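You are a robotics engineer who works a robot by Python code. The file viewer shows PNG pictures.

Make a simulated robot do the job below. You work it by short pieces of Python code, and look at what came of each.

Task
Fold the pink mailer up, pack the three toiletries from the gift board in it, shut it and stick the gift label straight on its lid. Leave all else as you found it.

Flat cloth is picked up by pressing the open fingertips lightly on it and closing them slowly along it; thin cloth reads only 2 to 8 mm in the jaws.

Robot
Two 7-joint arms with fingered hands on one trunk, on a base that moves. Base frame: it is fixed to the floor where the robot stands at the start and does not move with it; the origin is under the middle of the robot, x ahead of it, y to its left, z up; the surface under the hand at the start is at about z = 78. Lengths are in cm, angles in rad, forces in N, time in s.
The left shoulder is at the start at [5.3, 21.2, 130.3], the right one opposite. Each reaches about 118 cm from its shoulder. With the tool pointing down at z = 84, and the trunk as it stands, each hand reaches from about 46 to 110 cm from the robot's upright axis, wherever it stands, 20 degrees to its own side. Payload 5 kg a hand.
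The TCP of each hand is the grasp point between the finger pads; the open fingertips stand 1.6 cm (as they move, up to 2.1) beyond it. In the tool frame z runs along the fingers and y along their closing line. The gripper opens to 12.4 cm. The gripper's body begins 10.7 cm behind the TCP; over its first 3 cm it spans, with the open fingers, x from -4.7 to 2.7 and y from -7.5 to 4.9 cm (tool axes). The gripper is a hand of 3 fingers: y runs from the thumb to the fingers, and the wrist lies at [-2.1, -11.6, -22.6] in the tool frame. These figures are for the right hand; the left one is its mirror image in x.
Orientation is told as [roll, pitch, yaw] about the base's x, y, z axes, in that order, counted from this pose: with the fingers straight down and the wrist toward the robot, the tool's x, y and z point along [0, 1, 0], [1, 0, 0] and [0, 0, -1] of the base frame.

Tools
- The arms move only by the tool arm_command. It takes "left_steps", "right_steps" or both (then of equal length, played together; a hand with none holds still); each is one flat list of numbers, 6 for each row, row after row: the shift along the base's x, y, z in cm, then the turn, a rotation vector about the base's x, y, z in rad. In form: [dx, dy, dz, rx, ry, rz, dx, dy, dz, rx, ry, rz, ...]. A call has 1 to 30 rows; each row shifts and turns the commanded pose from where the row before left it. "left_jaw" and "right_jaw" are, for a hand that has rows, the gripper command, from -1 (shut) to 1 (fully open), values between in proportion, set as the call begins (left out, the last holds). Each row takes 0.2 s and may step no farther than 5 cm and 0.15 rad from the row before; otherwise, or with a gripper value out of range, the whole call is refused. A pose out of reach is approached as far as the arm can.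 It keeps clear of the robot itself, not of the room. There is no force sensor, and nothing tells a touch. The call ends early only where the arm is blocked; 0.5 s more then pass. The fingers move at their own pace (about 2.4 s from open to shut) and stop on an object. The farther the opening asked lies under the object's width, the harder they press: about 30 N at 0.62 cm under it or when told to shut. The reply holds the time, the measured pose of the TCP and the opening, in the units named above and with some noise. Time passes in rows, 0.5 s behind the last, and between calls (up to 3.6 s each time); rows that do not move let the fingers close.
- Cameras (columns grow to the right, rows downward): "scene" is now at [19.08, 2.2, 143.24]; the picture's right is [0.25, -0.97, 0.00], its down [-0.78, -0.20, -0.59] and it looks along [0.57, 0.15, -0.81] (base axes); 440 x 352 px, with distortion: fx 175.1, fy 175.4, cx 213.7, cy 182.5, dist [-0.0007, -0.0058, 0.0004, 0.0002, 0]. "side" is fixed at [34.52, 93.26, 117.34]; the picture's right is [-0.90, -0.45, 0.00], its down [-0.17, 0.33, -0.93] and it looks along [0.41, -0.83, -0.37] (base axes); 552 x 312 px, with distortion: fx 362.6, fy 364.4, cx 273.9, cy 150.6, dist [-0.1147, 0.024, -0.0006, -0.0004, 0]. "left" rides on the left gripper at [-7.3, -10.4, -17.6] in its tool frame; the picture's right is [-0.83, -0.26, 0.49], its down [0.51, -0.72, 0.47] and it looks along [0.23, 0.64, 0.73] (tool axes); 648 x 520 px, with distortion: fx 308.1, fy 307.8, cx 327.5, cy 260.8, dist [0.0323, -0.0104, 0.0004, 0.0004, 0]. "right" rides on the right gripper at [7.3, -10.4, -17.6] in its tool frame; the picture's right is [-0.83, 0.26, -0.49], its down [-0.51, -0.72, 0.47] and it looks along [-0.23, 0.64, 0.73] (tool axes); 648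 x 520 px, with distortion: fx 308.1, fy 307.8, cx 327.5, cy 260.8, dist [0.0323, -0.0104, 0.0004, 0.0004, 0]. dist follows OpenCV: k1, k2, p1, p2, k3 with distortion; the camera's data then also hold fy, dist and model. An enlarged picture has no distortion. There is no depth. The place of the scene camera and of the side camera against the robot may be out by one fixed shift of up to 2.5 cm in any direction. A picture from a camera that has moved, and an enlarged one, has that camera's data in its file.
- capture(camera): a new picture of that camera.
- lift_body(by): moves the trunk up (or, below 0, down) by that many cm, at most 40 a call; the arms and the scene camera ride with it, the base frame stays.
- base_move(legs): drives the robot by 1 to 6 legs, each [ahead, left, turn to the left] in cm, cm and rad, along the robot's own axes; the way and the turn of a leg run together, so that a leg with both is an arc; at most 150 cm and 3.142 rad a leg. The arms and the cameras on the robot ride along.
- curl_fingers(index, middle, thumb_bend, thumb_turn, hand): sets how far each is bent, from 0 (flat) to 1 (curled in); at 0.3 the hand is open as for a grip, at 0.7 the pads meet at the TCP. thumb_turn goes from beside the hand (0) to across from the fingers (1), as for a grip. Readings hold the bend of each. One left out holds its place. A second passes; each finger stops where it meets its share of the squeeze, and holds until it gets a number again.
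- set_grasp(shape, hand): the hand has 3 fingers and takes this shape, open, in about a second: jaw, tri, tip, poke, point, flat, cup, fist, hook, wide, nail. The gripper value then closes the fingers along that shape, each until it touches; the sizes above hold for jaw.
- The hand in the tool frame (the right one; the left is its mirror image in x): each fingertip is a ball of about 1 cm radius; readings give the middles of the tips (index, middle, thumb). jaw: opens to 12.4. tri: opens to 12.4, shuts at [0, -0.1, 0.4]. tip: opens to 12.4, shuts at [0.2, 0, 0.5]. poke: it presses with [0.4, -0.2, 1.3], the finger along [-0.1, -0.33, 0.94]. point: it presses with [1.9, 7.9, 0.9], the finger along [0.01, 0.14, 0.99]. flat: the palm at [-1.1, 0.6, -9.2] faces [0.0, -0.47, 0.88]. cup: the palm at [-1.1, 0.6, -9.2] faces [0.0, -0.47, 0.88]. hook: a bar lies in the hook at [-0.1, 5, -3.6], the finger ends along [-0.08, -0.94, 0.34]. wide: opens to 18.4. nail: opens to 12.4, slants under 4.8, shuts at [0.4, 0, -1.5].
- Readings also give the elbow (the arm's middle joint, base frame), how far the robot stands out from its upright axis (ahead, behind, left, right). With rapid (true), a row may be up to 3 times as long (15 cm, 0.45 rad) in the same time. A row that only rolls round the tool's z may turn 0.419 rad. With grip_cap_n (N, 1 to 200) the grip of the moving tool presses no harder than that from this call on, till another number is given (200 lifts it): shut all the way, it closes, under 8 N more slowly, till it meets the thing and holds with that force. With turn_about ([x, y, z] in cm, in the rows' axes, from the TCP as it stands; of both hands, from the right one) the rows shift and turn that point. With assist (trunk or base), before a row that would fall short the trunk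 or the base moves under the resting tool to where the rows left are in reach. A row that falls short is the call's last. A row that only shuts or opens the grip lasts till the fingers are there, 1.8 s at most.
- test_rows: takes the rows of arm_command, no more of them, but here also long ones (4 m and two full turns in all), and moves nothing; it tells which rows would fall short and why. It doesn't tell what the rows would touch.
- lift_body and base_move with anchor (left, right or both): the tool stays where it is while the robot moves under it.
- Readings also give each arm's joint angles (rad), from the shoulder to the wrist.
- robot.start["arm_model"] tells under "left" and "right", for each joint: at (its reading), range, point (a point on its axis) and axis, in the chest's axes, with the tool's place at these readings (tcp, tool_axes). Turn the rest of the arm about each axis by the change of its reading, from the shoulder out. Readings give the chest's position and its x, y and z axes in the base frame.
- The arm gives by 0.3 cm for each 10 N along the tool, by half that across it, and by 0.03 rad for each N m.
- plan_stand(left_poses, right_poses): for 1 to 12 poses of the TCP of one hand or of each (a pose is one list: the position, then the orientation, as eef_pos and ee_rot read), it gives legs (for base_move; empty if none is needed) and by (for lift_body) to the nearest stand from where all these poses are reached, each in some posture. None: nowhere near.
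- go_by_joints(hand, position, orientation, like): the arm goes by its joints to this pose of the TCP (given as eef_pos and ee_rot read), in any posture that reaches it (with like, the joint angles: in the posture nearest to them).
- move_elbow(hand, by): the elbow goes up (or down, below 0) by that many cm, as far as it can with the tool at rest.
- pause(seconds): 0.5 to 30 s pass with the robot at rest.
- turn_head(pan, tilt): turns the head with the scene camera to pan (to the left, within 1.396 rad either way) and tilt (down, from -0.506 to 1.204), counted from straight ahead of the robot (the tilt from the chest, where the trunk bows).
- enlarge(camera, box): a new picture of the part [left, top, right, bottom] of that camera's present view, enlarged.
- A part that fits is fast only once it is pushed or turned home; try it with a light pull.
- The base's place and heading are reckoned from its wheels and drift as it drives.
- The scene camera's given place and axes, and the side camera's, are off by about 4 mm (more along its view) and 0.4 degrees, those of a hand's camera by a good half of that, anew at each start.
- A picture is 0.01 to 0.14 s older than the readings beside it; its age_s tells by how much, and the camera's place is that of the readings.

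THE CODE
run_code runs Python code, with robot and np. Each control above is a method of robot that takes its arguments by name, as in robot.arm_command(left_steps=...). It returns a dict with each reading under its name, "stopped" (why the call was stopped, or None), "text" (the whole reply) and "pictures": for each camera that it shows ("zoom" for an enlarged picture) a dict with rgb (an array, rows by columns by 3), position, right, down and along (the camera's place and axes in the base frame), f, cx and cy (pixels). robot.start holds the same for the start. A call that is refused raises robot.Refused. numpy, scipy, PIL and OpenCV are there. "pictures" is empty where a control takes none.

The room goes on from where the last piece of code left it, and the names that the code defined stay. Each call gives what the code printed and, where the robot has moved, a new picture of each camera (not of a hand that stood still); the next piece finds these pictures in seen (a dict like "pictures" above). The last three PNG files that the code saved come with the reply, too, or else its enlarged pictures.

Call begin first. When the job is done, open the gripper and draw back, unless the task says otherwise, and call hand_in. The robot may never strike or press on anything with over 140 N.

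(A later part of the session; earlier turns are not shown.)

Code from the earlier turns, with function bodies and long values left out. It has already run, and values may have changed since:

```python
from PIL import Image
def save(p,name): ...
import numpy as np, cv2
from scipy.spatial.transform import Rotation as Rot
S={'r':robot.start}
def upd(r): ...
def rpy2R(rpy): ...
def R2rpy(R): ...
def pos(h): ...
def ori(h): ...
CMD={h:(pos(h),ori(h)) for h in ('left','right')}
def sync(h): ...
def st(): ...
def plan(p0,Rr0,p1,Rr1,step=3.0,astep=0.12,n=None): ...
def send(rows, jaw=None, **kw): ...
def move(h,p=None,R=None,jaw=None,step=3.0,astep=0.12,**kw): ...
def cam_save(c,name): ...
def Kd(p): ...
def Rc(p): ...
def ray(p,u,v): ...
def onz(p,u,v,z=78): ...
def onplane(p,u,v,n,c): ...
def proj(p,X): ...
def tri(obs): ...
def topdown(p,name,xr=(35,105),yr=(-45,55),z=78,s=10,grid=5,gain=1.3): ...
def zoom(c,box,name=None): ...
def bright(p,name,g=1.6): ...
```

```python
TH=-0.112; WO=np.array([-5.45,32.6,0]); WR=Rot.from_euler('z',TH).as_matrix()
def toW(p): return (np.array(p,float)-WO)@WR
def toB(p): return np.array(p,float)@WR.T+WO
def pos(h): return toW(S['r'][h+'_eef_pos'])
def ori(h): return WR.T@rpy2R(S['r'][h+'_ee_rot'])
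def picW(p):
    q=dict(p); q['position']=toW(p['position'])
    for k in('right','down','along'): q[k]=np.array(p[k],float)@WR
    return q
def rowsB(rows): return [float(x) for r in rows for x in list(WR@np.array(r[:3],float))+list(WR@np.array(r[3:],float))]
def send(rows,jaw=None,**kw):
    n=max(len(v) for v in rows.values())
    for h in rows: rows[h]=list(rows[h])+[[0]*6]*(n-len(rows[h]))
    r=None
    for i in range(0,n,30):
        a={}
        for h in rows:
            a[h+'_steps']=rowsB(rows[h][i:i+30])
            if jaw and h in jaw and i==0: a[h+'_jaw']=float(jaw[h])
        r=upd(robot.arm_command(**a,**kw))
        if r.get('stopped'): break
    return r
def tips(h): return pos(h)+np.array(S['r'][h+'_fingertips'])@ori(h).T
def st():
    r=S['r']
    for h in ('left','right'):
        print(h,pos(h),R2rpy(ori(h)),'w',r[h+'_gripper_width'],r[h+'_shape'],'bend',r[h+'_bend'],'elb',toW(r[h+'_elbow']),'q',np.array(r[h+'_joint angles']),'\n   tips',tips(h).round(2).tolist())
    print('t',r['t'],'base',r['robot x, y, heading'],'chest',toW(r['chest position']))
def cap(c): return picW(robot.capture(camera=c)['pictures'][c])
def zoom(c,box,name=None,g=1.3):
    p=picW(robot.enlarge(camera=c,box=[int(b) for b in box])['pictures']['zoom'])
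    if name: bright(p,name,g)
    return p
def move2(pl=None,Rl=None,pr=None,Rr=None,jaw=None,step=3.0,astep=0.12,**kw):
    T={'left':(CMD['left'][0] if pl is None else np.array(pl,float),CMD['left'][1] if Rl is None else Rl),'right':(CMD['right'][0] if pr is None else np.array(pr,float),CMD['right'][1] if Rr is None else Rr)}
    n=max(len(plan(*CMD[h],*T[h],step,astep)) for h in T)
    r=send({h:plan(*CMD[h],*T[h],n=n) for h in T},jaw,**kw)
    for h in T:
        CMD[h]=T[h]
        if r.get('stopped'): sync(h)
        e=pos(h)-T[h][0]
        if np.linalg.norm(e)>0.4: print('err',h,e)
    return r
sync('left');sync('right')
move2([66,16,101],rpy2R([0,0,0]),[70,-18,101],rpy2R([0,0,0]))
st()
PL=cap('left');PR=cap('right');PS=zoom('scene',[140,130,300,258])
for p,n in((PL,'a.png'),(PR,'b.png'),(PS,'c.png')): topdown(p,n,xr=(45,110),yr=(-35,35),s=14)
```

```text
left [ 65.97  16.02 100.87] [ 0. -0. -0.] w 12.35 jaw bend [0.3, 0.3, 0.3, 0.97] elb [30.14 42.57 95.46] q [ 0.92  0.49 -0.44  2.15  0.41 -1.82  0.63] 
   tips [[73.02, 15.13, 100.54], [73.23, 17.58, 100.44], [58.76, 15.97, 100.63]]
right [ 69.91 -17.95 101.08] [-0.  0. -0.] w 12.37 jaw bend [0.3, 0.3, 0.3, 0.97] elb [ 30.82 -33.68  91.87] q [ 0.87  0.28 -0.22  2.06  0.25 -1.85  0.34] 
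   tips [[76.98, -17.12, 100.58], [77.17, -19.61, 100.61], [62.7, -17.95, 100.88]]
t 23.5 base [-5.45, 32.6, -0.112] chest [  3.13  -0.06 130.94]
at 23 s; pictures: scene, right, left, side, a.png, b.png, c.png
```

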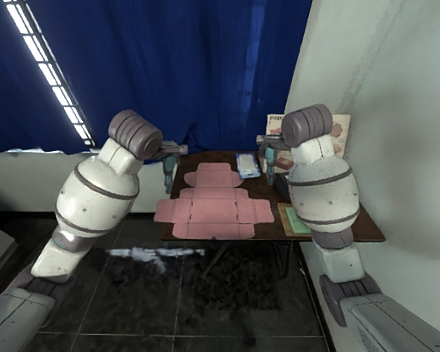

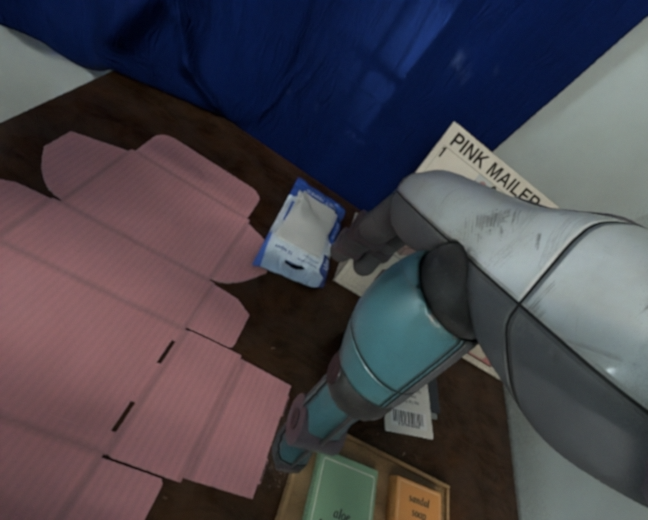

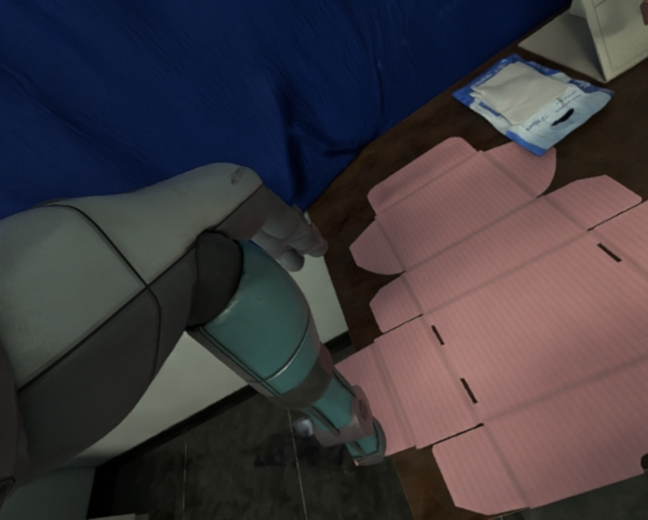

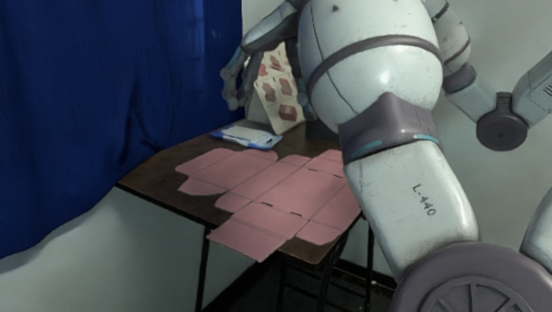

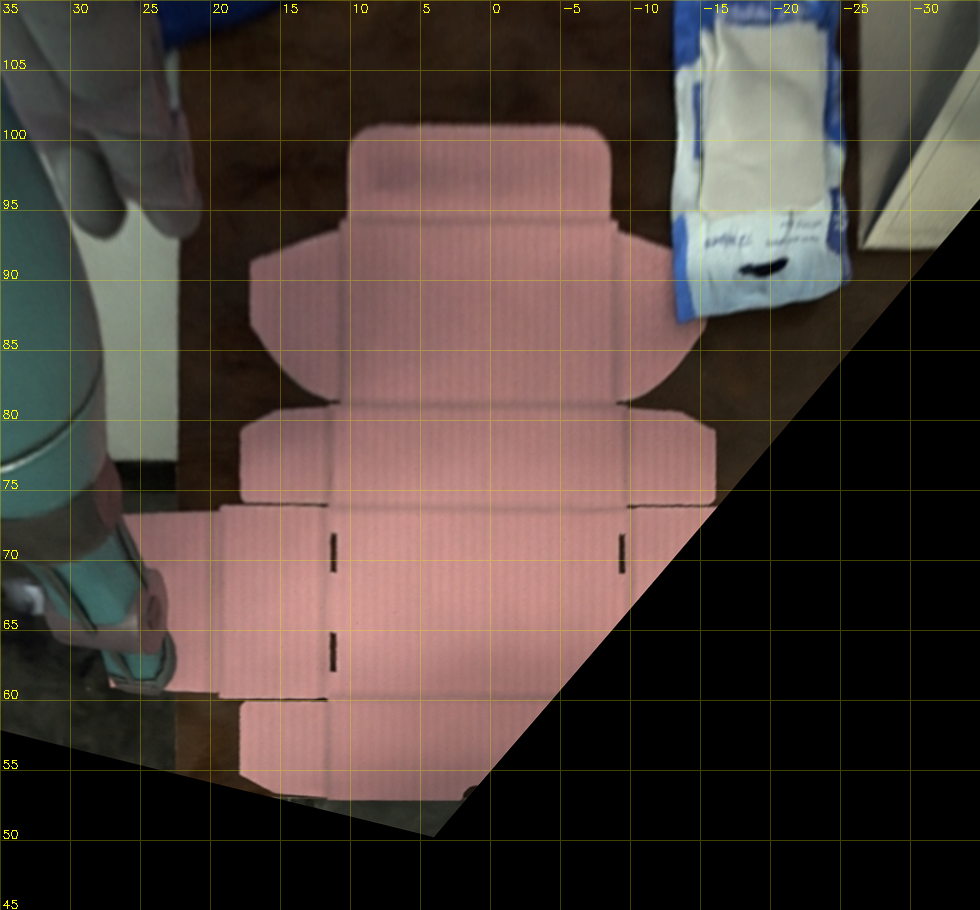

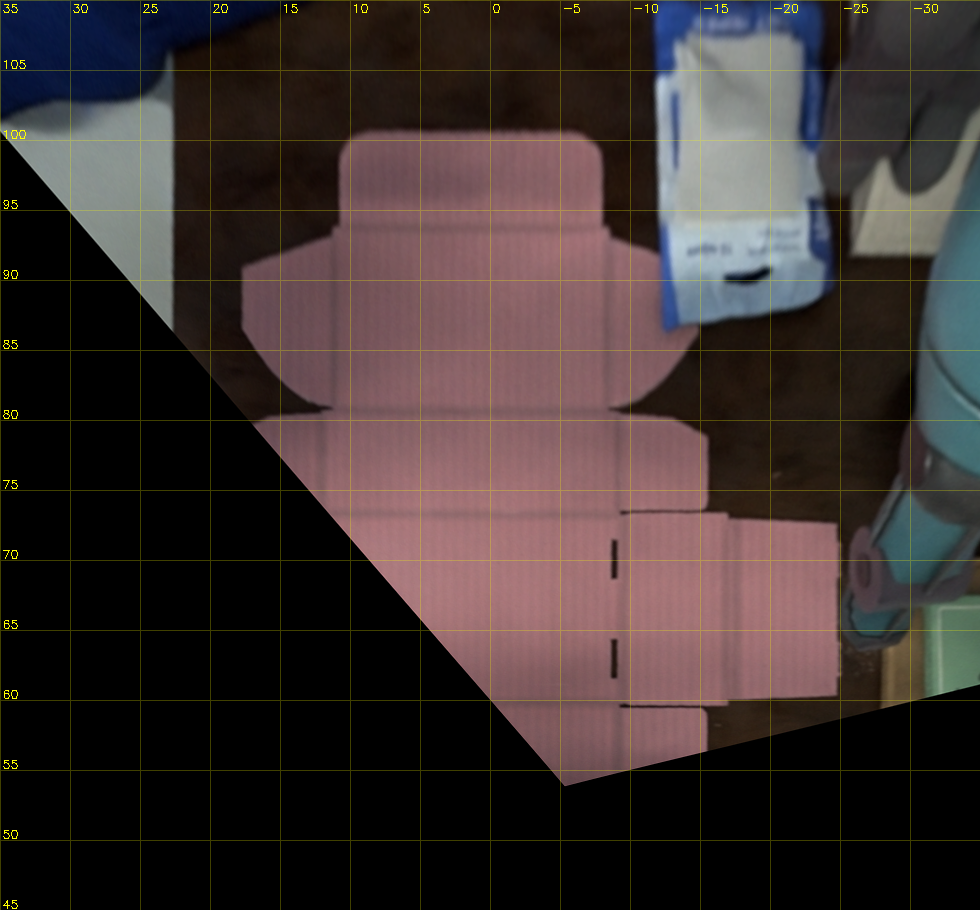

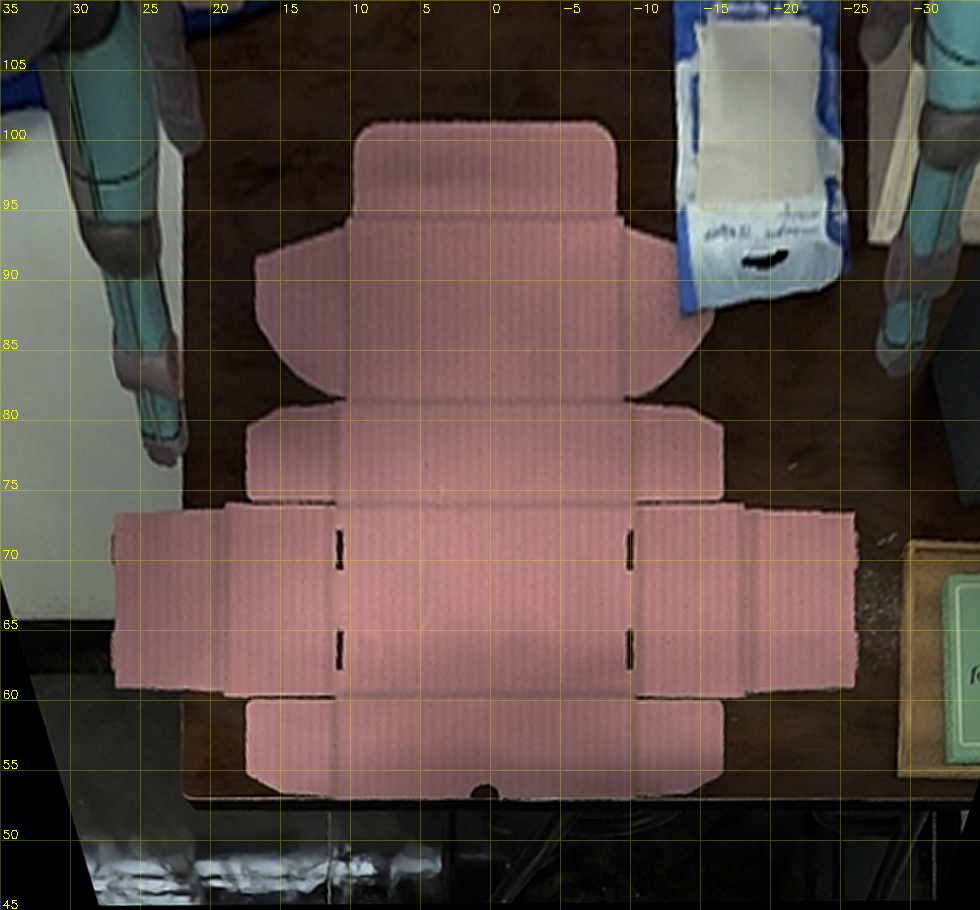

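```python
import time
zoom('right',[190,160,360,296],'a.png',1.6)
zoom('side',[160,110,390,275],'b.png',1.4)
zoom('left',[440,40,620,184],'c.png',1.6)
```

```text
at 23 s; pictures: a.png, b.png, c.png
```

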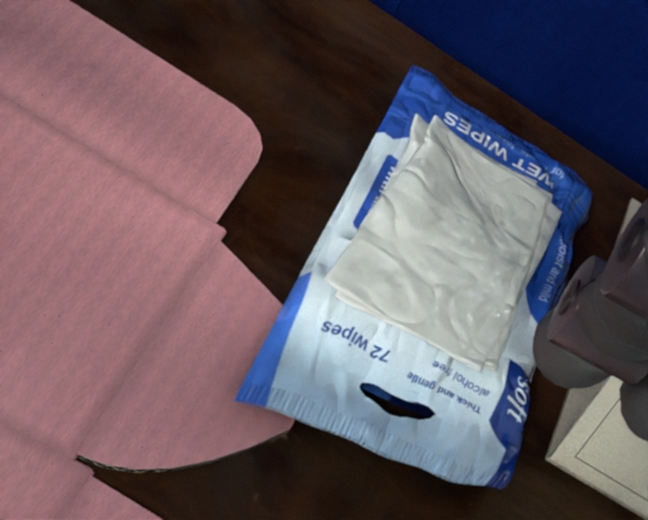

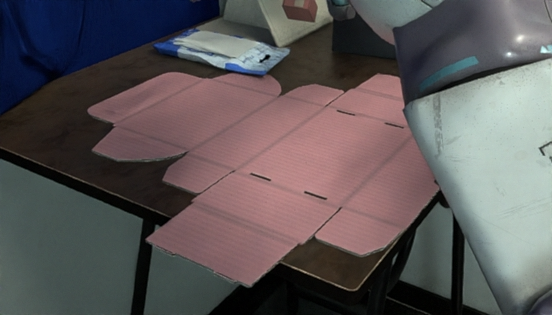

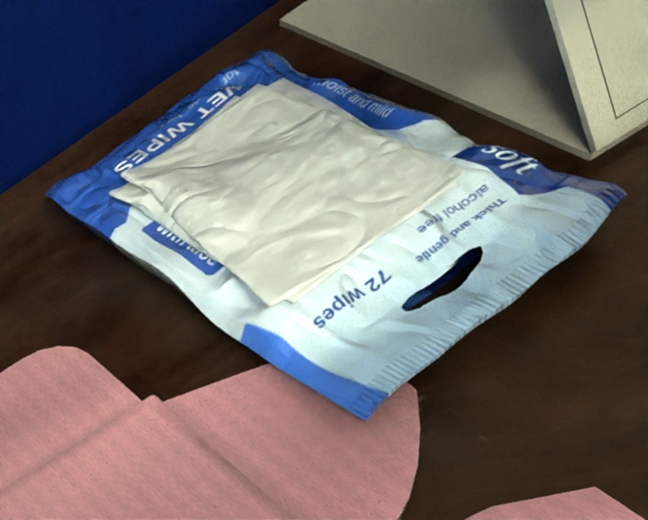

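```python
FD=[]
for b in (0,0.15,0.3,0.45,0.6,0.7):
    r=upd(robot.curl_fingers(index=b,middle=b,thumb_bend=min(b,0.6),thumb_turn=0.97,hand='right'))
    print(b,r['right_bend'],r['right_fingertips']); FD.append((r['right_bend'],r['right_fingertips']))
r=upd(robot.curl_fingers(thumb_bend=0,thumb_turn=0,hand='right'));print(r['right_bend'],r['right_fingertips'])
for b in (0.85,1.0):
    r=upd(robot.curl_fingers(index=b,middle=b,hand='right'))
    print(b,r['right_bend'],r['right_fingertips']); FD.append((r['right_bend'],r['right_fingertips']))
r=upd(robot.curl_fingers(index=0.3,middle=0.3,hand='right'))
for tb,tt in ((0.3,0),(0.6,0),(1,0),(0.3,0.5),(0.0,0.5),(0.7,0.5),(1,0.5),(1,1),(0.85,1)):
    r=upd(robot.curl_fingers(thumb_bend=tb,thumb_turn=tt,hand='right'));print(r['right_bend'],r['right_fingertips']); FD.append((r['right_bend'],r['right_fingertips']))
for s in ('point','poke','flat','hook','nail','tip','jaw'):
    r=upd(robot.set_grasp(shape=s,hand='right'));print(s,r['right_bend'],r['right_fingertips'])
```

```text
0 [0.17, 0.07, 0.07, 0.92] [[1.28, 9.23, -0.64], [-1.47, 12.09, -1.55], [0.95, -9.47, -0.66]]
0.15 [0.16, 0.15, 0.16, 0.97] [[1.13, 9.51, -0.77], [-1.46, 10.33, -0.27], [0.69, -8.81, -0.34]]
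0.3 [0.31, 0.3, 0.33, 0.95] [[0.89, 6.88, 0.44], [-1.56, 7.24, 0.38], [0.62, -7.33, 0.25]]
0.45 [0.35, 0.45, 0.43, 0.97] [[0.89, 6.26, 0.57], [-1.59, 4.78, 0.49], [0.5, -5.08, 0.44]]
0.6 [0.6, 0.6, 0.59, 0.99] [[0.94, 2.4, 0.44], [-1.53, 2.47, 0.52], [0.56, -2.73, 0.38]]
0.7 [0.69, 0.7, 0.61, 0.99] [[0.85, 0.98, 0.53], [-1.54, 0.98, 0.42], [0.56, -2.73, 0.38]]
[0.69, 0.7, 0.07, 0.78] [[0.9, 0.89, 0.48], [-1.54, 0.98, 0.42], [4.03, -9.54, -1.2]]
0.85 [0.77, 0.81, 0.05, 0.48] [[0.92, -0.74, -0.66], [-1.36, -1.53, -1.99], [8.88, -8.77, -3.75]]
1.0 [0.84, 0.92, 0.01, 0.24] [[0.72, -2.11, -2.87], [-1.36, -2.23, -5.05], [11.99, -7.42, -7.42]]
[0.39, 0.32, 0.29, 0.01] [[0.75, 5.62, 0.71], [-1.46, 6.9, 0.5], [13.46, -3.29, -9.83]]
[0.31, 0.3, 0.37, 0.12] [[0.89, 7.03, 0.49], [-1.52, 7.2, 0.5], [12.33, 0.12, -8.52]]
[0.31, 0.3, 0.95, 0.19] [[0.89, 7.03, 0.49], [-1.52, 7.2, 0.5], [7.02, 5.17, -6.81]]
[0.31, 0.3, 0.32, 0.39] [[0.89, 7.03, 0.49], [-1.52, 7.2, 0.5], [10.0, -5.32, -3.18]]
[0.31, 0.3, 0.12, 0.48] [[0.89, 7.03, 0.49], [-1.52, 7.2, 0.5], [8.87, -8.57, -3.51]]
[0.31, 0.3, 0.34, 0.51] [[0.89, 7.03, 0.49], [-1.52, 7.2, 0.5], [7.83, -2.23, -1.36]]
[0.31, 0.3, 0.91, 0.28] [[0.89, 7.03, 0.49], [-1.52, 7.2, 0.5], [5.61, 2.99, -2.76]]
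[0.31, 0.3, 1.0, 0.3] [[0.89, 7.03, 0.49], [-1.52, 7.2, 0.5], [4.98, 4.31, -4.56]]
[0.31, 0.3, 0.91, 0.33] [[0.89, 7.03, 0.49], [-1.52, 7.2, 0.5], [6.4, 2.71, -3.46]]
point [0.24, 0.96, 1.0, 0.65] [[1.95, 8.36, -0.29], [-1.35, -1.02, -6.35], [2.42, 4.06, -3.18]]
poke [0.68, 0.9, 1.0, 0.92] [[0.42, 0.68, 0.56], [-1.34, -0.36, -4.98], [1.51, 0.03, -4.53]]
flat [0.0, 0.02, 0.34, 0.22] [[1.5, 11.81, -2.74], [-1.53, 12.67, -1.97], [5.56, 6.61, -5.69]]
hook [0.58, 0.5, 0.76, 0.16] [[1.22, 4.25, -1.96], [-1.48, 4.8, -1.1], [6.07, 6.09, -5.28]]
nail [0.32, 0.91, 0.32, 0.93] [[0.05, 6.86, 0.36], [-1.31, -0.27, -5.43], [0.77, -6.64, 0.49]]
tip [0.3, 0.93, 0.34, 0.97] [[0.0, 7.05, 0.29], [-1.38, -0.37, -5.58], [-0.01, -7.21, 0.27]]
jaw [0.32, 0.34, 0.34, 0.98] [[0.86, 6.6, 0.5], [-1.48, 6.59, 0.52], [0.02, -7.25, 0.21]]
at 55 s; pictures: scene, right, side
```

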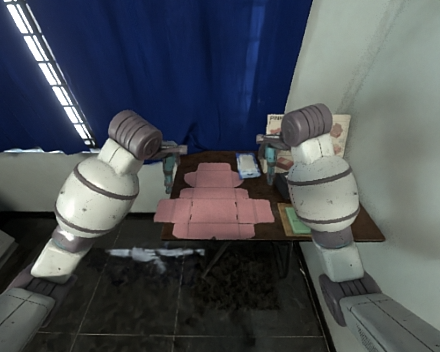

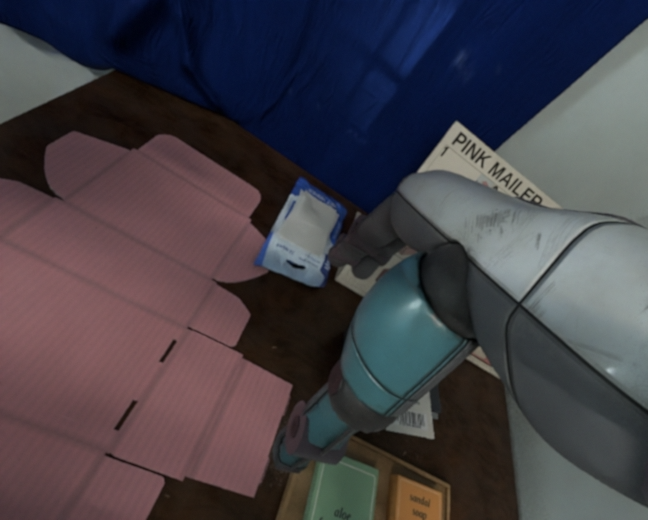

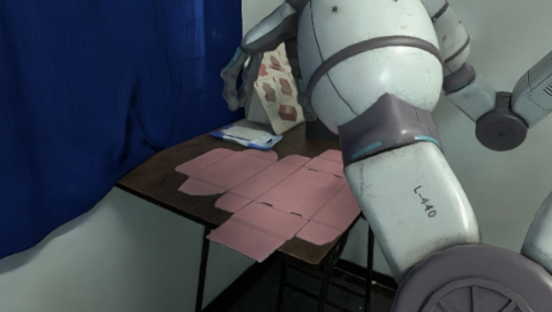

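```python
from scipy.optimize import least_squares
AM=robot.start['arm_model']
def rotm(a,t):
    a=np.array(a,float);a/=np.linalg.norm(a); K=np.array([[0,-a[2],a[1]],[a[2],0,-a[0]],[-a[1],a[0],0]]); return np.eye(3)+np.sin(t)*K+(1-np.cos(t))*K@K
def chest():
    r=S['r']; return toW(r['chest position']), WR.T@np.array(r['chest axes']).T
def fk(h,q,ch=None):
    m=AM[h]; c,C=ch or chest(); R=np.eye(3); t=np.zeros(3); pts=[];axs=[]
    for i in range(7):
        p=np.array(m['point'][i]); pts.append(c+C@(R@p+t)); axs.append(C@R@np.array(m['axis'][i]))
        Ri=rotm(m['axis'][i],q[i]-m['at'][i]); t=t+R@(p-Ri@p); R=R@Ri
    return c+C@(R@np.array(m['tcp'])+t), C@R@np.array(m['tool_axes']).T, np.array(pts), np.array(axs)
def Q(h): return np.array(S['r'][h+'_joint angles'])
def ik(h,p,R,q0=None,ch=None,it=150):
    q=(Q(h) if q0 is None else np.array(q0)).copy(); rg=np.array(AM[h]['range']); lo,hi=rg[:,0]+0.03,rg[:,1]-0.03; mid=rg.mean(1); half=(hi-lo)/2
    for k in range(it):
        pp,RR,pts,axs=fk(h,q,ch)
        e=np.r_[np.array(p)-pp,30*Rot.from_matrix(R@RR.T).as_rotvec()]
        if np.linalg.norm(e)<0.03 and k>3: break
        J=np.r_[np.cross(axs,pp-pts).T,30*axs.T]
        W=np.ones(7)
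        for _ in range(2):
            Jw=J*W; dq=W*(Jw.T@np.linalg.solve(Jw@Jw.T+4*np.eye(6),e))
            W=np.where(((q>=hi-1e-4)&(dq>0))|((q<=lo+1e-4)&(dq<0)),0,W)
        dq*=min(1,0.2/(np.abs(dq).max()+1e-9)); q=np.clip(q+dq,lo,hi)
    return q,float(np.linalg.norm(e))
for h in('left','right'):
    p,R,pts,_=fk(h,Q(h)); print(p-pos(h),Rot.from_matrix(R@ori(h).T).as_rotvec(),pts[3],pts[5])
def test(h,wps,step=3):
    p0,Rr0=CMD[h]; rows=[]
    for p,R in wps:
        rows+=plan(p0,Rr0,p,R,8,0.4); p0,Rr0=np.array(p,float),R
    t=robot.test_rows(**{h+'_steps':rowsB(rows)})['text']; print(len(rows),t); return t
def Rzy(z,y):
    z=np.array(z,float);z/=np.linalg.norm(z); y=np.array(y,float); y=y-z*(y@z); y/=np.linalg.norm(y); return np.array([np.cross(y,z),y,z]).T
# right hand: tool x toward head camera
Rv=Rzy([0.6,0,0.8],[0,1,0]); print(Rv[:,0]); 
Rv=Rzy([-0.45,0,-0.9],[0,1,0]); print(Rv[:,0],R2rpy(Rv))
Rv=Rzy([0.3,0.7,0.3],[0.6,-0.2,0.75]); print(Rv[:,0],R2rpy(Rv)); print(ik('right',[62,0,108],Rv))
Rv=rpy2R([0,0,1.2]); print(Rv[:,0],ik('right',[68,-5,104],Rv))
```

```text
[ 0.1   0.06 -0.18] [0. 0. 0.] [30.05 42.7  95.5 ] [ 54.36  18.11 123.2 ]
[ 0.02  0.09 -0.16] [ 0.  0. -0.] [ 30.82 -33.57  91.68] [ 58.43 -20.   123.56]
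[ 0.8  0.  -0.6]
[-0.89  0.    0.45] [0.46 0.   1.57]
[-0.77  0.06  0.63] [ 2.1  -0.75 -0.78]
(array([ 0.3 , -0.29,  0.07,  1.88,  2.16, -0.82, -1.  ]), 0.0003069109767095897)
[-0.93  0.36  0.  ] (array([ 1.05,  0.27, -0.33,  1.86,  0.99, -1.81, -0.43]), 0.004569187596247891)
at 55 s; pictures: none, as the robot has not moved
```

```python
move2([64,30,103],rpy2R([0,0,0]),[66,-4,104],rpy2R([0,0,1.35]))
def toolview(p,h,s=18,yr=(-20,16),zr=(-28,4),x0=0.0):
    ys=np.arange(yr[0],yr[1],1/s); zs=np.arange(zr[0],zr[1],1/s); Zz,Y=np.meshgrid(zs,ys,indexing='ij')
    X=np.stack([np.full_like(Y,x0),Y,Zz],-1)@ori(h).T+pos(h); uv=proj(p,X).astype(np.float32)
    im=cv2.remap(np.asarray(p['rgb']).astype(np.uint8),uv[...,0],uv[...,1],cv2.INTER_CUBIC); im=np.clip(im*1.6,0,255).astype(np.uint8); ov=im.copy()
    for y in range(-20,17,2):
        u=int((y-yr[0])*s); cv2.line(ov,(u,0),(u,im.shape[0]),(255,255,0),1); cv2.putText(im,str(y),(u+1,10),0,0.35,(255,255,0),1)
    for z in range(-28,5,2):
        v=int((z-zr[0])*s); cv2.line(ov,(0,v),(im.shape[1],v),(255,255,0),1); cv2.putText(im,str(z),(1,v-1),0,0.35,(255,255,0),1)
    return cv2.addWeighted(im,0.8,ov,0.2,0)
def zoomat(c,X,half,name=None,g=1.3):
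    p=cap(c); u,v=proj(p,X); H,W_=p['rgb'].shape[:2]; hw=half; hh=half*H/W_
    u=min(max(u,hw),W_-hw); v=min(max(v,hh),H-hh)
    return zoom(c,[u-hw,v-hh,u+hw,v+hh],name,g)
ims=[]
for s in ('jaw','point','poke','flat'):
    upd(robot.set_grasp(shape=s,hand='right')); upd(robot.pause(seconds=2)); print(s,S['r']['right_bend'],S['r']['right_fingertips'])
    z=zoomat('scene',pos('right')+ori('right')@[0,-2,-11],70); ims.append(toolview(z,'right'))
Image.fromarray(np.hstack(ims[:2])).save('a.png');Image.fromarray(np.hstack(ims[2:])).save('b.png')
```

```text
jaw [0.32, 0.3, 0.34, 0.97] [[0.86, 6.6, 0.5], [-1.51, 7.23, 0.46], [0.01, -7.09, 0.14]]
point [0.28, 1.0, 1.0, 0.87] [[1.72, 7.29, 0.41], [-1.39, -0.85, -6.9], [2.34, 3.74, -3.19]]
poke [0.71, 0.93, 1.0, 1.0] [[0.45, 0.08, 0.41], [-1.3, -0.42, -5.58], [0.84, -0.39, -5.09]]
flat [0.01, 0.0, 0.7, 0.0] [[1.63, 11.81, -2.99], [-1.44, 13.12, -2.42], [5.11, 6.9, -5.66]]
at 73 s; pictures: scene, right, left, side, a.png, b.png
```

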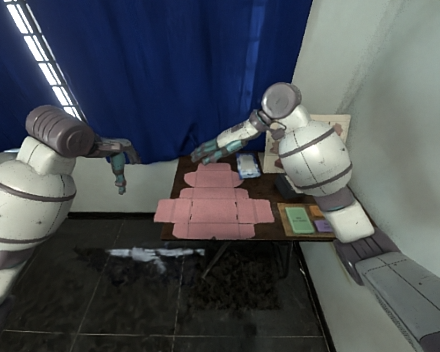

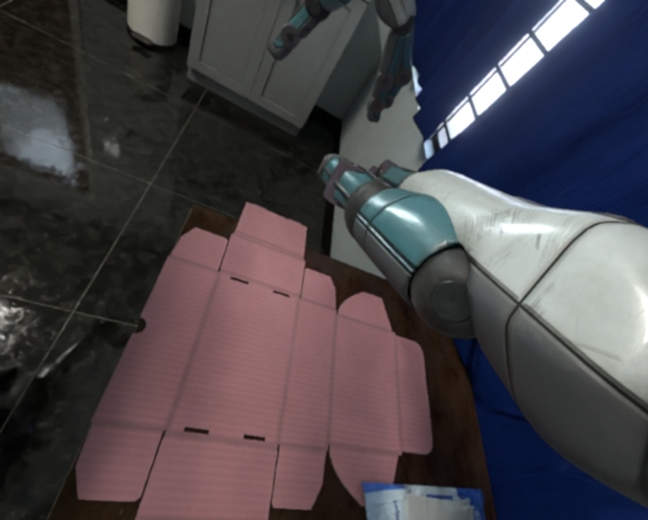

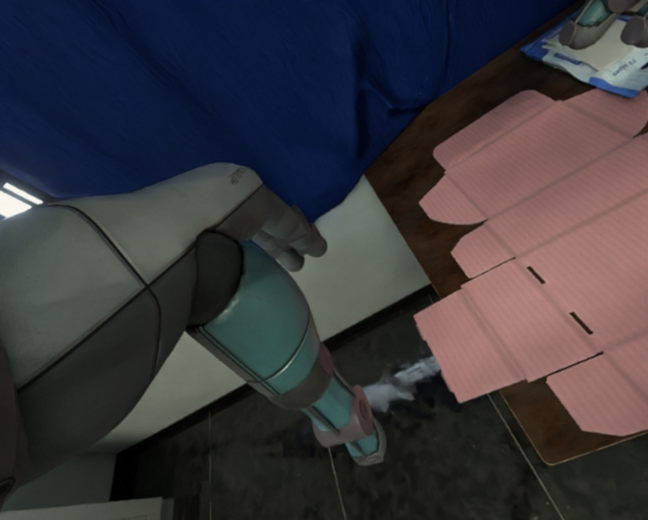

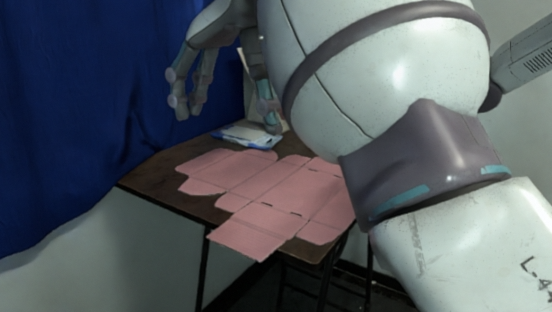

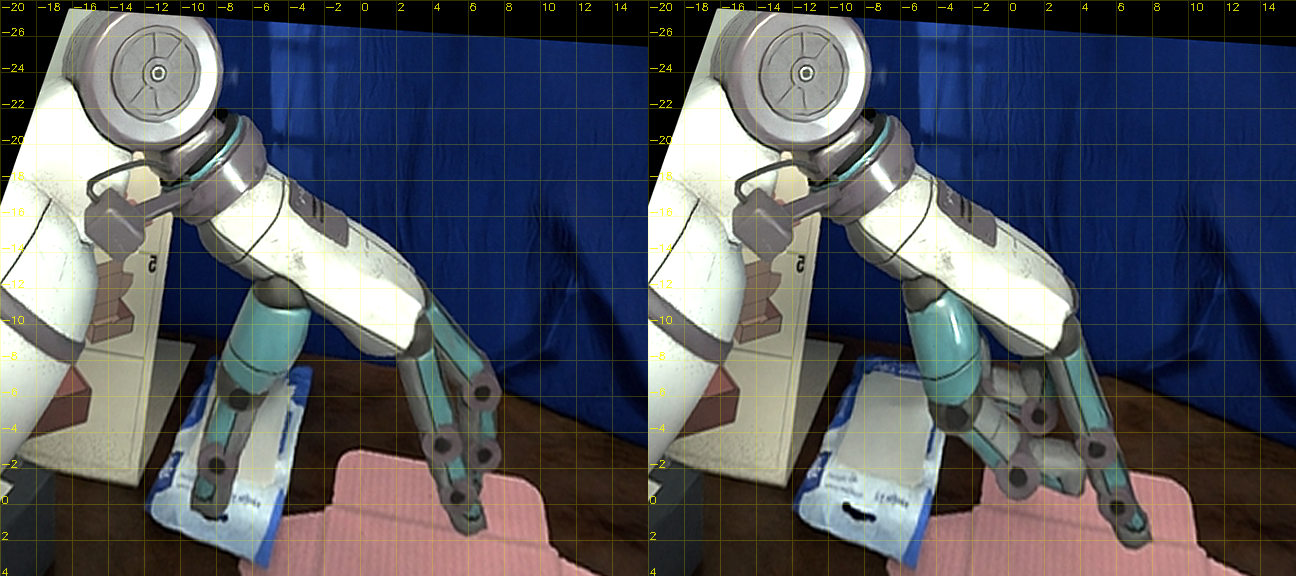

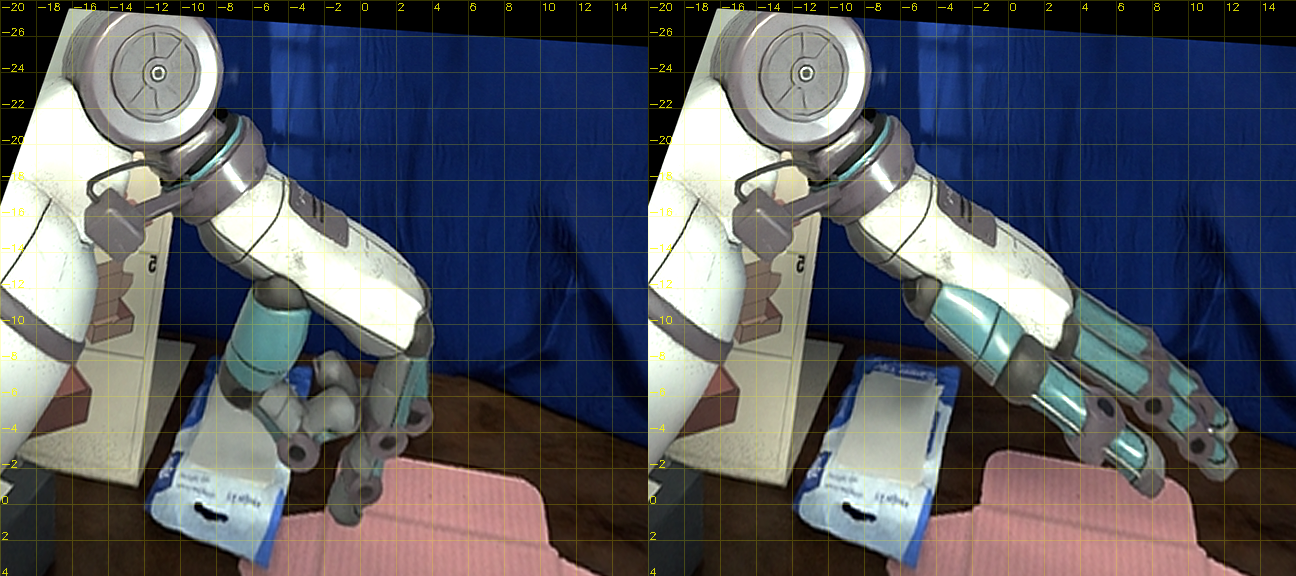

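```python
upd(robot.set_grasp(shape='jaw',hand='right'))
upd(robot.curl_fingers(index=0,middle=1,thumb_bend=1,thumb_turn=1,hand='left'))
move('right',[70,-1,92],rpy2R([0,-0.019,0]))
move('right',[70,-1,81.0])
def avg(h,n=3):
    P=[];T=[]
    for i in range(n):
        send({h:[[0]*6]}); P.append(pos(h)); T.append(np.array(S['r'][h+'_fingertips']))
    return np.mean(P,0),np.mean(T,0)
for z in (80.6,80.2,80.0,79.8,79.6,79.4):
    move('right',[70,-1,z]); p,T=avg('right',2); print(z,p,R2rpy(ori('right')).round(3).tolist(),T.round(2).tolist())
st()
```

```text
80.6 [70.15 -1.01 80.49] [0.003, -0.014, 0.007] [[0.74, 7.14, 0.43], [-1.54, 7.17, 0.42], [0.0, -7.19, 0.16]]
80.2 [70.16 -0.89 80.06] [0.004, -0.013, 0.006] [[0.74, 7.14, 0.43], [-1.54, 7.17, 0.42], [0.0, -7.19, 0.16]]
80.0 [70.13 -0.9  79.97] [0.003, -0.012, 0.004] [[0.74, 7.14, 0.43], [-1.54, 7.17, 0.42], [0.0, -7.19, 0.16]]
79.8 [69.99 -0.87 79.81] [0.003, -0.014, 0.003] [[0.74, 7.14, 0.43], [-1.54, 7.17, 0.42], [0.0, -7.19, 0.16]]
79.6 [70.06 -0.98 79.64] [0.003, -0.021, 0.003] [[0.74, 7.14, 0.43], [-1.54, 7.17, 0.42], [0.0, -7.19, 0.16]]
79.4 [70.09 -0.99 79.62] [0.001, -0.025, -0.0] [[0.74, 7.14, 0.43], [-1.53, 7.15, 0.51], [-0.01, -7.24, 0.15]]
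left [ 63.74  30.   102.9 ] [ 0. -0. -0.] w 6.07 fingers bend [0.0, 1.0, 1.0, 0.92] elb [23.2  51.83 98.58] q [ 0.79  0.7  -0.18  2.19  0.63 -1.73  0.51] 
   tips [[75.47, 28.34, 105.93], [62.95, 31.41, 109.81], [68.13, 28.46, 107.09]]
right [70.09 -0.98 79.61] [ 0.   -0.02 -0.  ] w 12.01 jaw bend [0.3, 0.3, 0.06, 0.98] elb [ 25.65 -29.78  87.76] q [ 0.75  0.23 -0.63  1.81  0.01 -1.44  0.67] 
   tips [[77.24, -0.24, 79.36], [77.25, -2.51, 79.28], [62.8, -1.0, 79.3]]
t 87.2 base [-5.45, 32.6, -0.112] chest [  2.98   0.11 131.16]
at 87 s; pictures: scene, right, left, side
```

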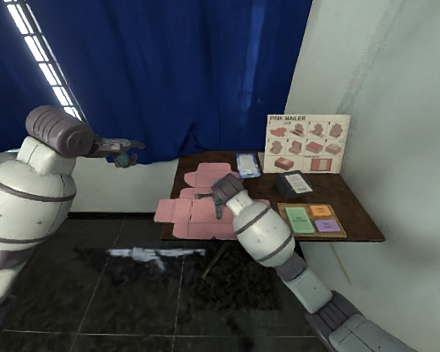

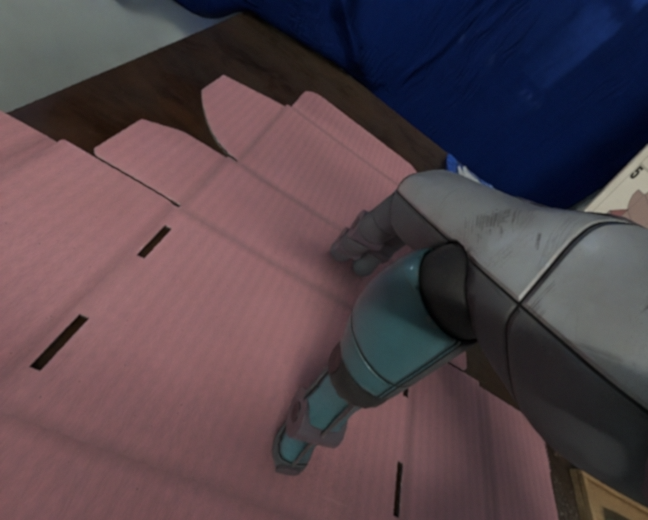

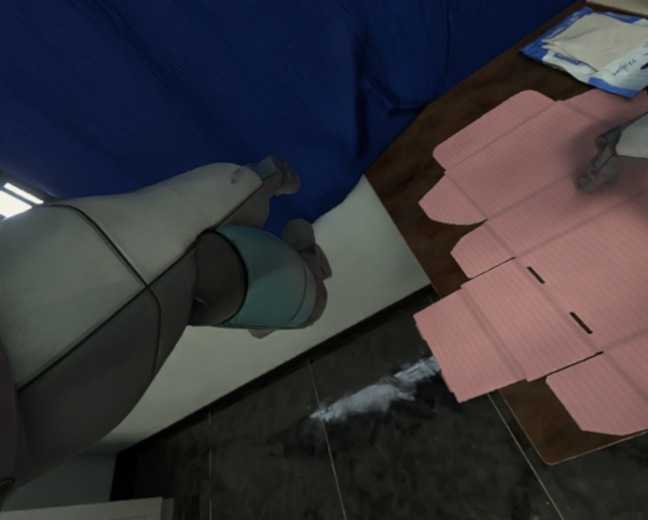

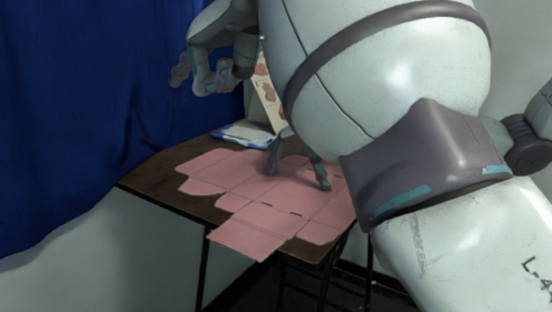

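```python
move('right',[70,4,79.35],step=0.8)
zoom('scene',[140,130,300,258],'a.png')
move('right',[65.5,12,79.35],step=0.8)
st()
PS=zoom('scene',[110,130,300,282]); topdown(PS,'b.png',xr=(42,107),yr=(-25,45),s=14,z=78.25)
```

```text
left [ 63.75  29.98 102.89] [ 0. -0. -0.] w 6.07 fingers bend [0.0, 1.0, 1.0, 0.92] elb [23.2  51.83 98.58] q [ 0.79  0.7  -0.18  2.19  0.63 -1.73  0.51] 
   tips [[75.48, 28.32, 105.91], [62.97, 31.4, 109.8], [68.15, 28.44, 107.07]]
right [65.53 11.85 79.55] [-0.   -0.02 -0.  ] w 11.45 jaw bend [0.3, 0.3, 0.37, 0.98] elb [ 27.86 -23.42  88.02] q [ 0.81  0.1  -0.84  1.76 -0.09 -1.54  0.85] 
   tips [[72.67, 12.59, 79.23], [72.67, 10.28, 79.2], [58.82, 12.0, 79.11]]
t 92.0 base [-5.45, 32.61, -0.112] chest [  3.     0.08 131.15]
at 92 s; pictures: scene, right, side, a.png, b.png
```

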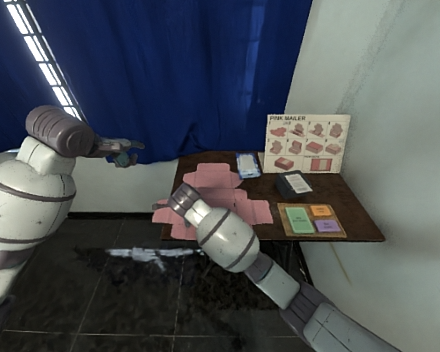

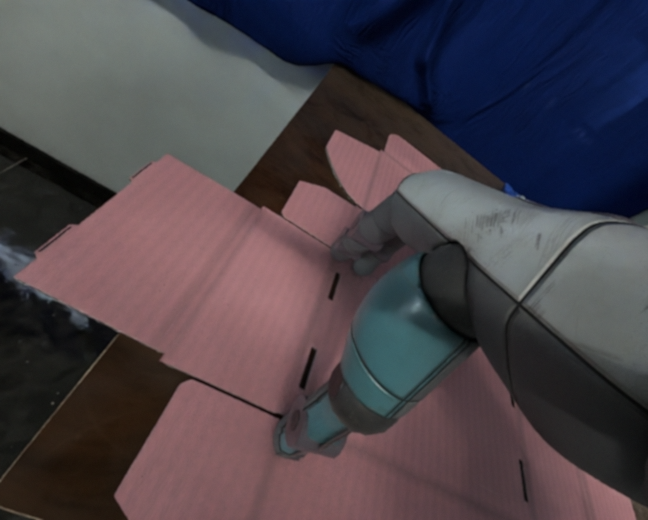

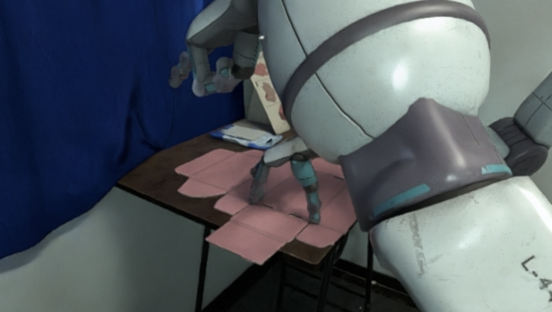

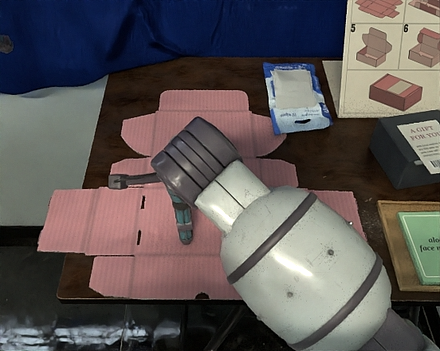

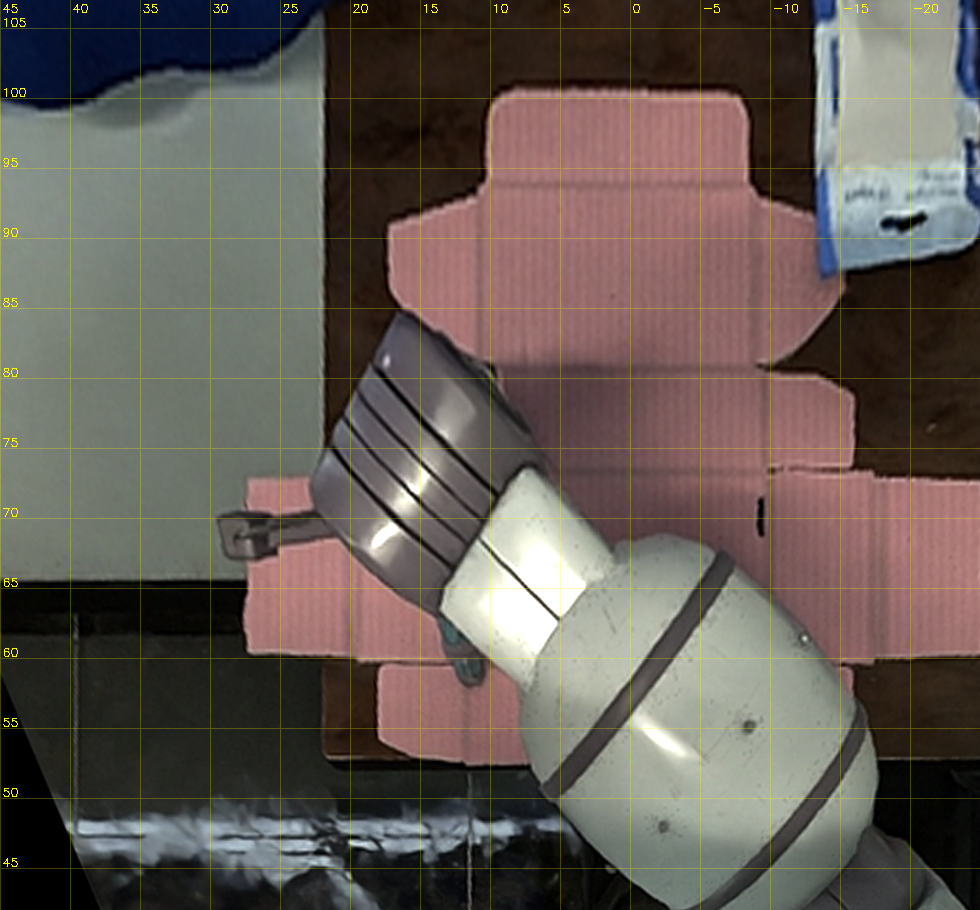

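```python
move('right',[65.5,12,85]); move('right',[66,-10,96])
rng=np.random.default_rng(0)
def iks(h,p,R,n=14,ch=None,show=True):
    rg=np.array(AM[h]['range']); out=[]
    for k in range(n):
        q0=Q(h) if k==0 else np.clip(Q(h)+rng.normal(0,[.3,.4,.6,.4,1.5,1.2,1.8]),rg[:,0],rg[:,1])
        q,e=ik(h,p,R,q0,ch,it=80)
        if e<0.1:
            _,_,pts,_=fk(h,q,ch); m=np.min(np.minimum(q-rg[:,0],rg[:,1]-q)); out.append((k,q,pts[3],pts[5],m))
    if show:
        for o in out[:6]: print(o[0],o[1],'elb',o[2].round(0),'wr',o[3].round(0),'margin %.2f'%o[4])
    return out
print('fingers up'); iks('left',[66.3,25.5,78.1],Rzy([0,-1,0],[0,0,1]))
print('thumb up'); iks('left',[66.3,25.5,78.1],Rzy([0,-1,0],[0,0,-1]))
print('fingers up, diag'); iks('left',[64.3,25.5,78.1],Rzy([0.7,-0.7,0],[0,0,1]))
print('thumb up, diag'); iks('left',[64.3,25.5,78.1],Rzy([0.7,-0.7,0],[0,0,-1]))
```

```text
fingers up
thumb up
0 [ 0.69  0.21  0.31  1.33  1.02 -1.94  1.46] elb [23. 32. 87.] wr [64. 48. 90.] margin 0.07
1 [ 1.86  0.82 -2.49  1.33  0.12  0.84 -2.34] elb [ 38.  55. 125.] wr [64. 48. 90.] margin 0.07
2 [ 0.68  0.23  0.28  1.33  1.05 -1.91  1.48] elb [22. 33. 87.] wr [64. 48. 90.] margin 0.09
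3 [ 0.67  0.26  0.24  1.33  1.1  -1.88  1.49] elb [22. 35. 88.] wr [64. 48. 90.] margin 0.12
4 [ 0.73  0.74 -0.47  1.33  1.75 -1.37  1.57] elb [21. 52. 98.] wr [64. 48. 90.] margin 0.64
5 [ 1.65 -0.2   2.08  1.33 -1.13 -1.86  0.27] elb [ 50.  15. 115.] wr [64. 48. 90.] margin 0.14
fingers up, diag
0 [ 0.58  0.69 -0.77  1.15  0.39  1.33  0.43] elb [15. 50. 93.] wr [50. 43. 67.] margin 0.68
1 [ 0.41  0.42 -0.16  1.15 -0.19  1.3   0.78] elb [10. 40. 87.] wr [50. 43. 67.] margin 0.71
3 [ 0.93  0.82 -1.48  1.15 -2.26 -1.52 -2.96] elb [ 24.  54. 101.] wr [50. 43. 67.] margin 0.04
7 [ 0.55 -0.09  0.71  1.15  2.03 -1.65 -1.92] elb [17. 19. 84.] wr [50. 43. 67.] margin 0.31
8 [ 0.54  0.66 -0.68  1.15 -2.82 -1.32 -2.67] elb [14. 49. 92.] wr [50. 43. 67.] margin 0.04
11 [ 0.47  0.04  0.46  1.15  2.26 -1.51 -2.01] elb [13. 25. 83.] wr [50. 43. 67.] margin 0.44
thumb up, diag
0 [ 0.42 -0.16  0.56  1.84  0.74 -1.57  1.86] elb [10. 16. 83.] wr [47. 40. 90.] margin 0.24
1 [ 0.23  0.43  0.05  1.84  1.1  -1.03  2.28] elb [ 3. 41. 87.] wr [47. 40. 90.] margin 0.67
3 [ 0.6  -0.37  0.85  1.84  0.51 -1.74  1.62] elb [18.  6. 87.] wr [47. 40. 90.] margin 0.03
4 [ 0.48  1.02 -0.66  1.84  1.28 -0.41  2.65] elb [ 10.  61. 104.] wr [47. 40. 90.] margin 0.36
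5 [ 1.44  1.16 -1.91  1.84 -0.85 -0.09 -1.15] elb [ 23.  64. 119.] wr [47. 40. 90.] margin 0.65
6 [ 0.24  0.64 -0.13  1.84  1.18 -0.83  2.39] elb [ 4. 49. 91.] wr [47. 40. 90.] margin 0.61
at 97 s; pictures: scene, right, side
```

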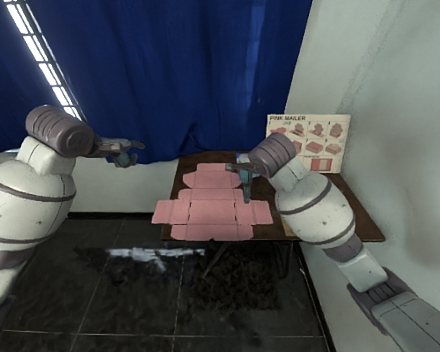

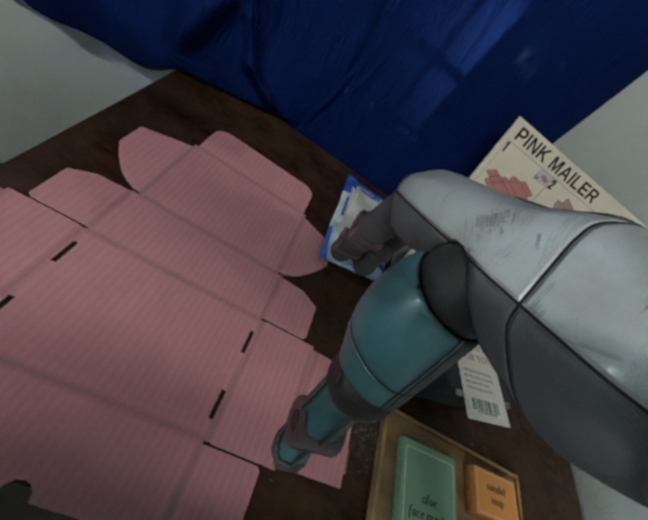

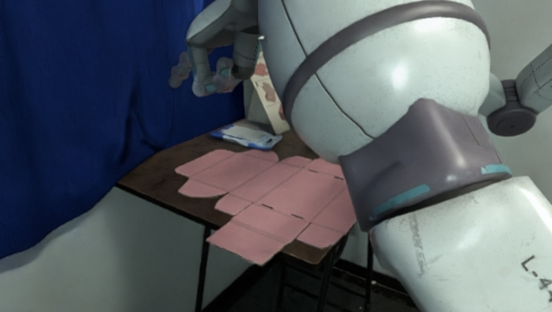

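```python
upd(robot.set_grasp(shape='jaw',hand='left'))
def goj(h,p,R,like=None):
    a=dict(hand=h,position=[float(x) for x in toB(p)],orientation=[float(x) for x in R2rpy(WR@R)])
    if like is not None: a['like']=[float(x) for x in like]
    r=upd(robot.go_by_joints(**a)); sync(h)
    if np.linalg.norm(pos(h)-p)<0.5 and not r.get('stopped'): CMD[h]=(np.array(p,float),R)
    else: print('goj err',pos(h)-p)
    return r
RP=Rzy([0.4,-0.92,0],[0,0,-1])
test('left',[([62,40,98],rpy2R([0,-0.6,-0.3])),([62,40,90],RP),([62,37,78.15],RP),([66.5,25.6,78.15],RP),([62,38.6,78.15],RP)])
```

```text
15 every row is in reach
left fingertips at the last pose, as now bent (base frame): [[61.4, 63.8, 72.3], [59.0, 63.1, 72.4], [60.5, 63.6, 83.7]]
at 99 s; pictures: scene, left, side
```

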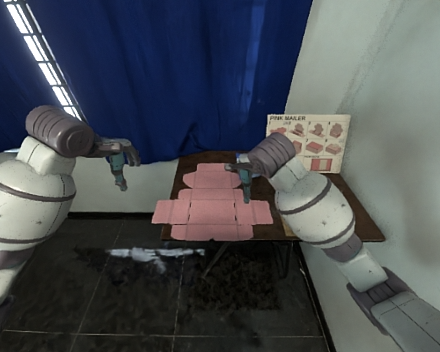

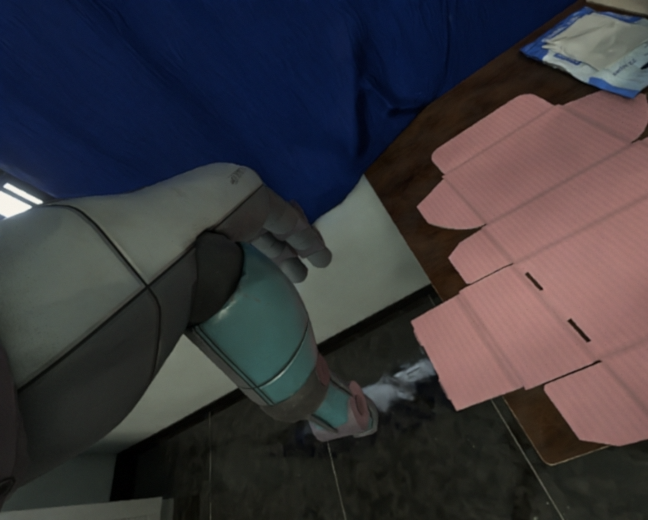

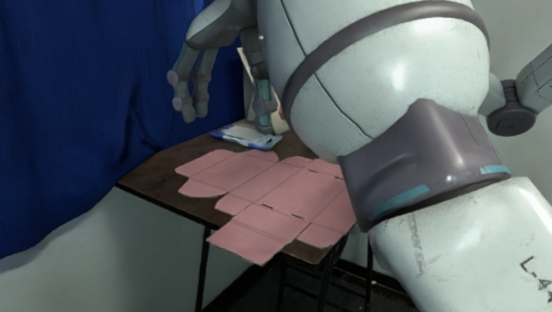

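```python
move('left',[62,40,98],rpy2R([0,-0.6,-0.3]),jaw=-0.1)
move('left',[62,40,90],RP)
move('left',[62,37,78.15],RP)
move('left',[64.3,31,78.15],RP)
st()
PL=cap('left');PR=cap('right')
```

```text
left [64.27 31.15 78.05] [ 1.34  1.57 -2.96] w 5.55 jaw bend [0.52, 0.52, 0.51, 1.0] elb [10.89 39.21 86.52] q [ 0.42  0.37  0.26  1.58  1.25 -1.54  1.79] 
   tips [[65.31, 31.07, 74.36], [63.09, 30.19, 74.27], [64.43, 30.86, 81.99]]
right [ 65.89 -10.18  95.97] [ 0.   -0.02 -0.  ] w 11.91 jaw bend [0.3, 0.3, 0.33, 0.97] elb [ 29.86 -40.14  93.96] q [ 0.88  0.45 -0.56  2.13  0.3  -1.75  0.71] 
   tips [[73.04, -9.44, 95.66], [73.07, -11.74, 95.58], [58.68, -10.19, 95.72]]
t 109.9 base [-5.45, 32.6, -0.112] chest [  2.97   0.   131.09]
at 110 s; pictures: scene, left, side
```

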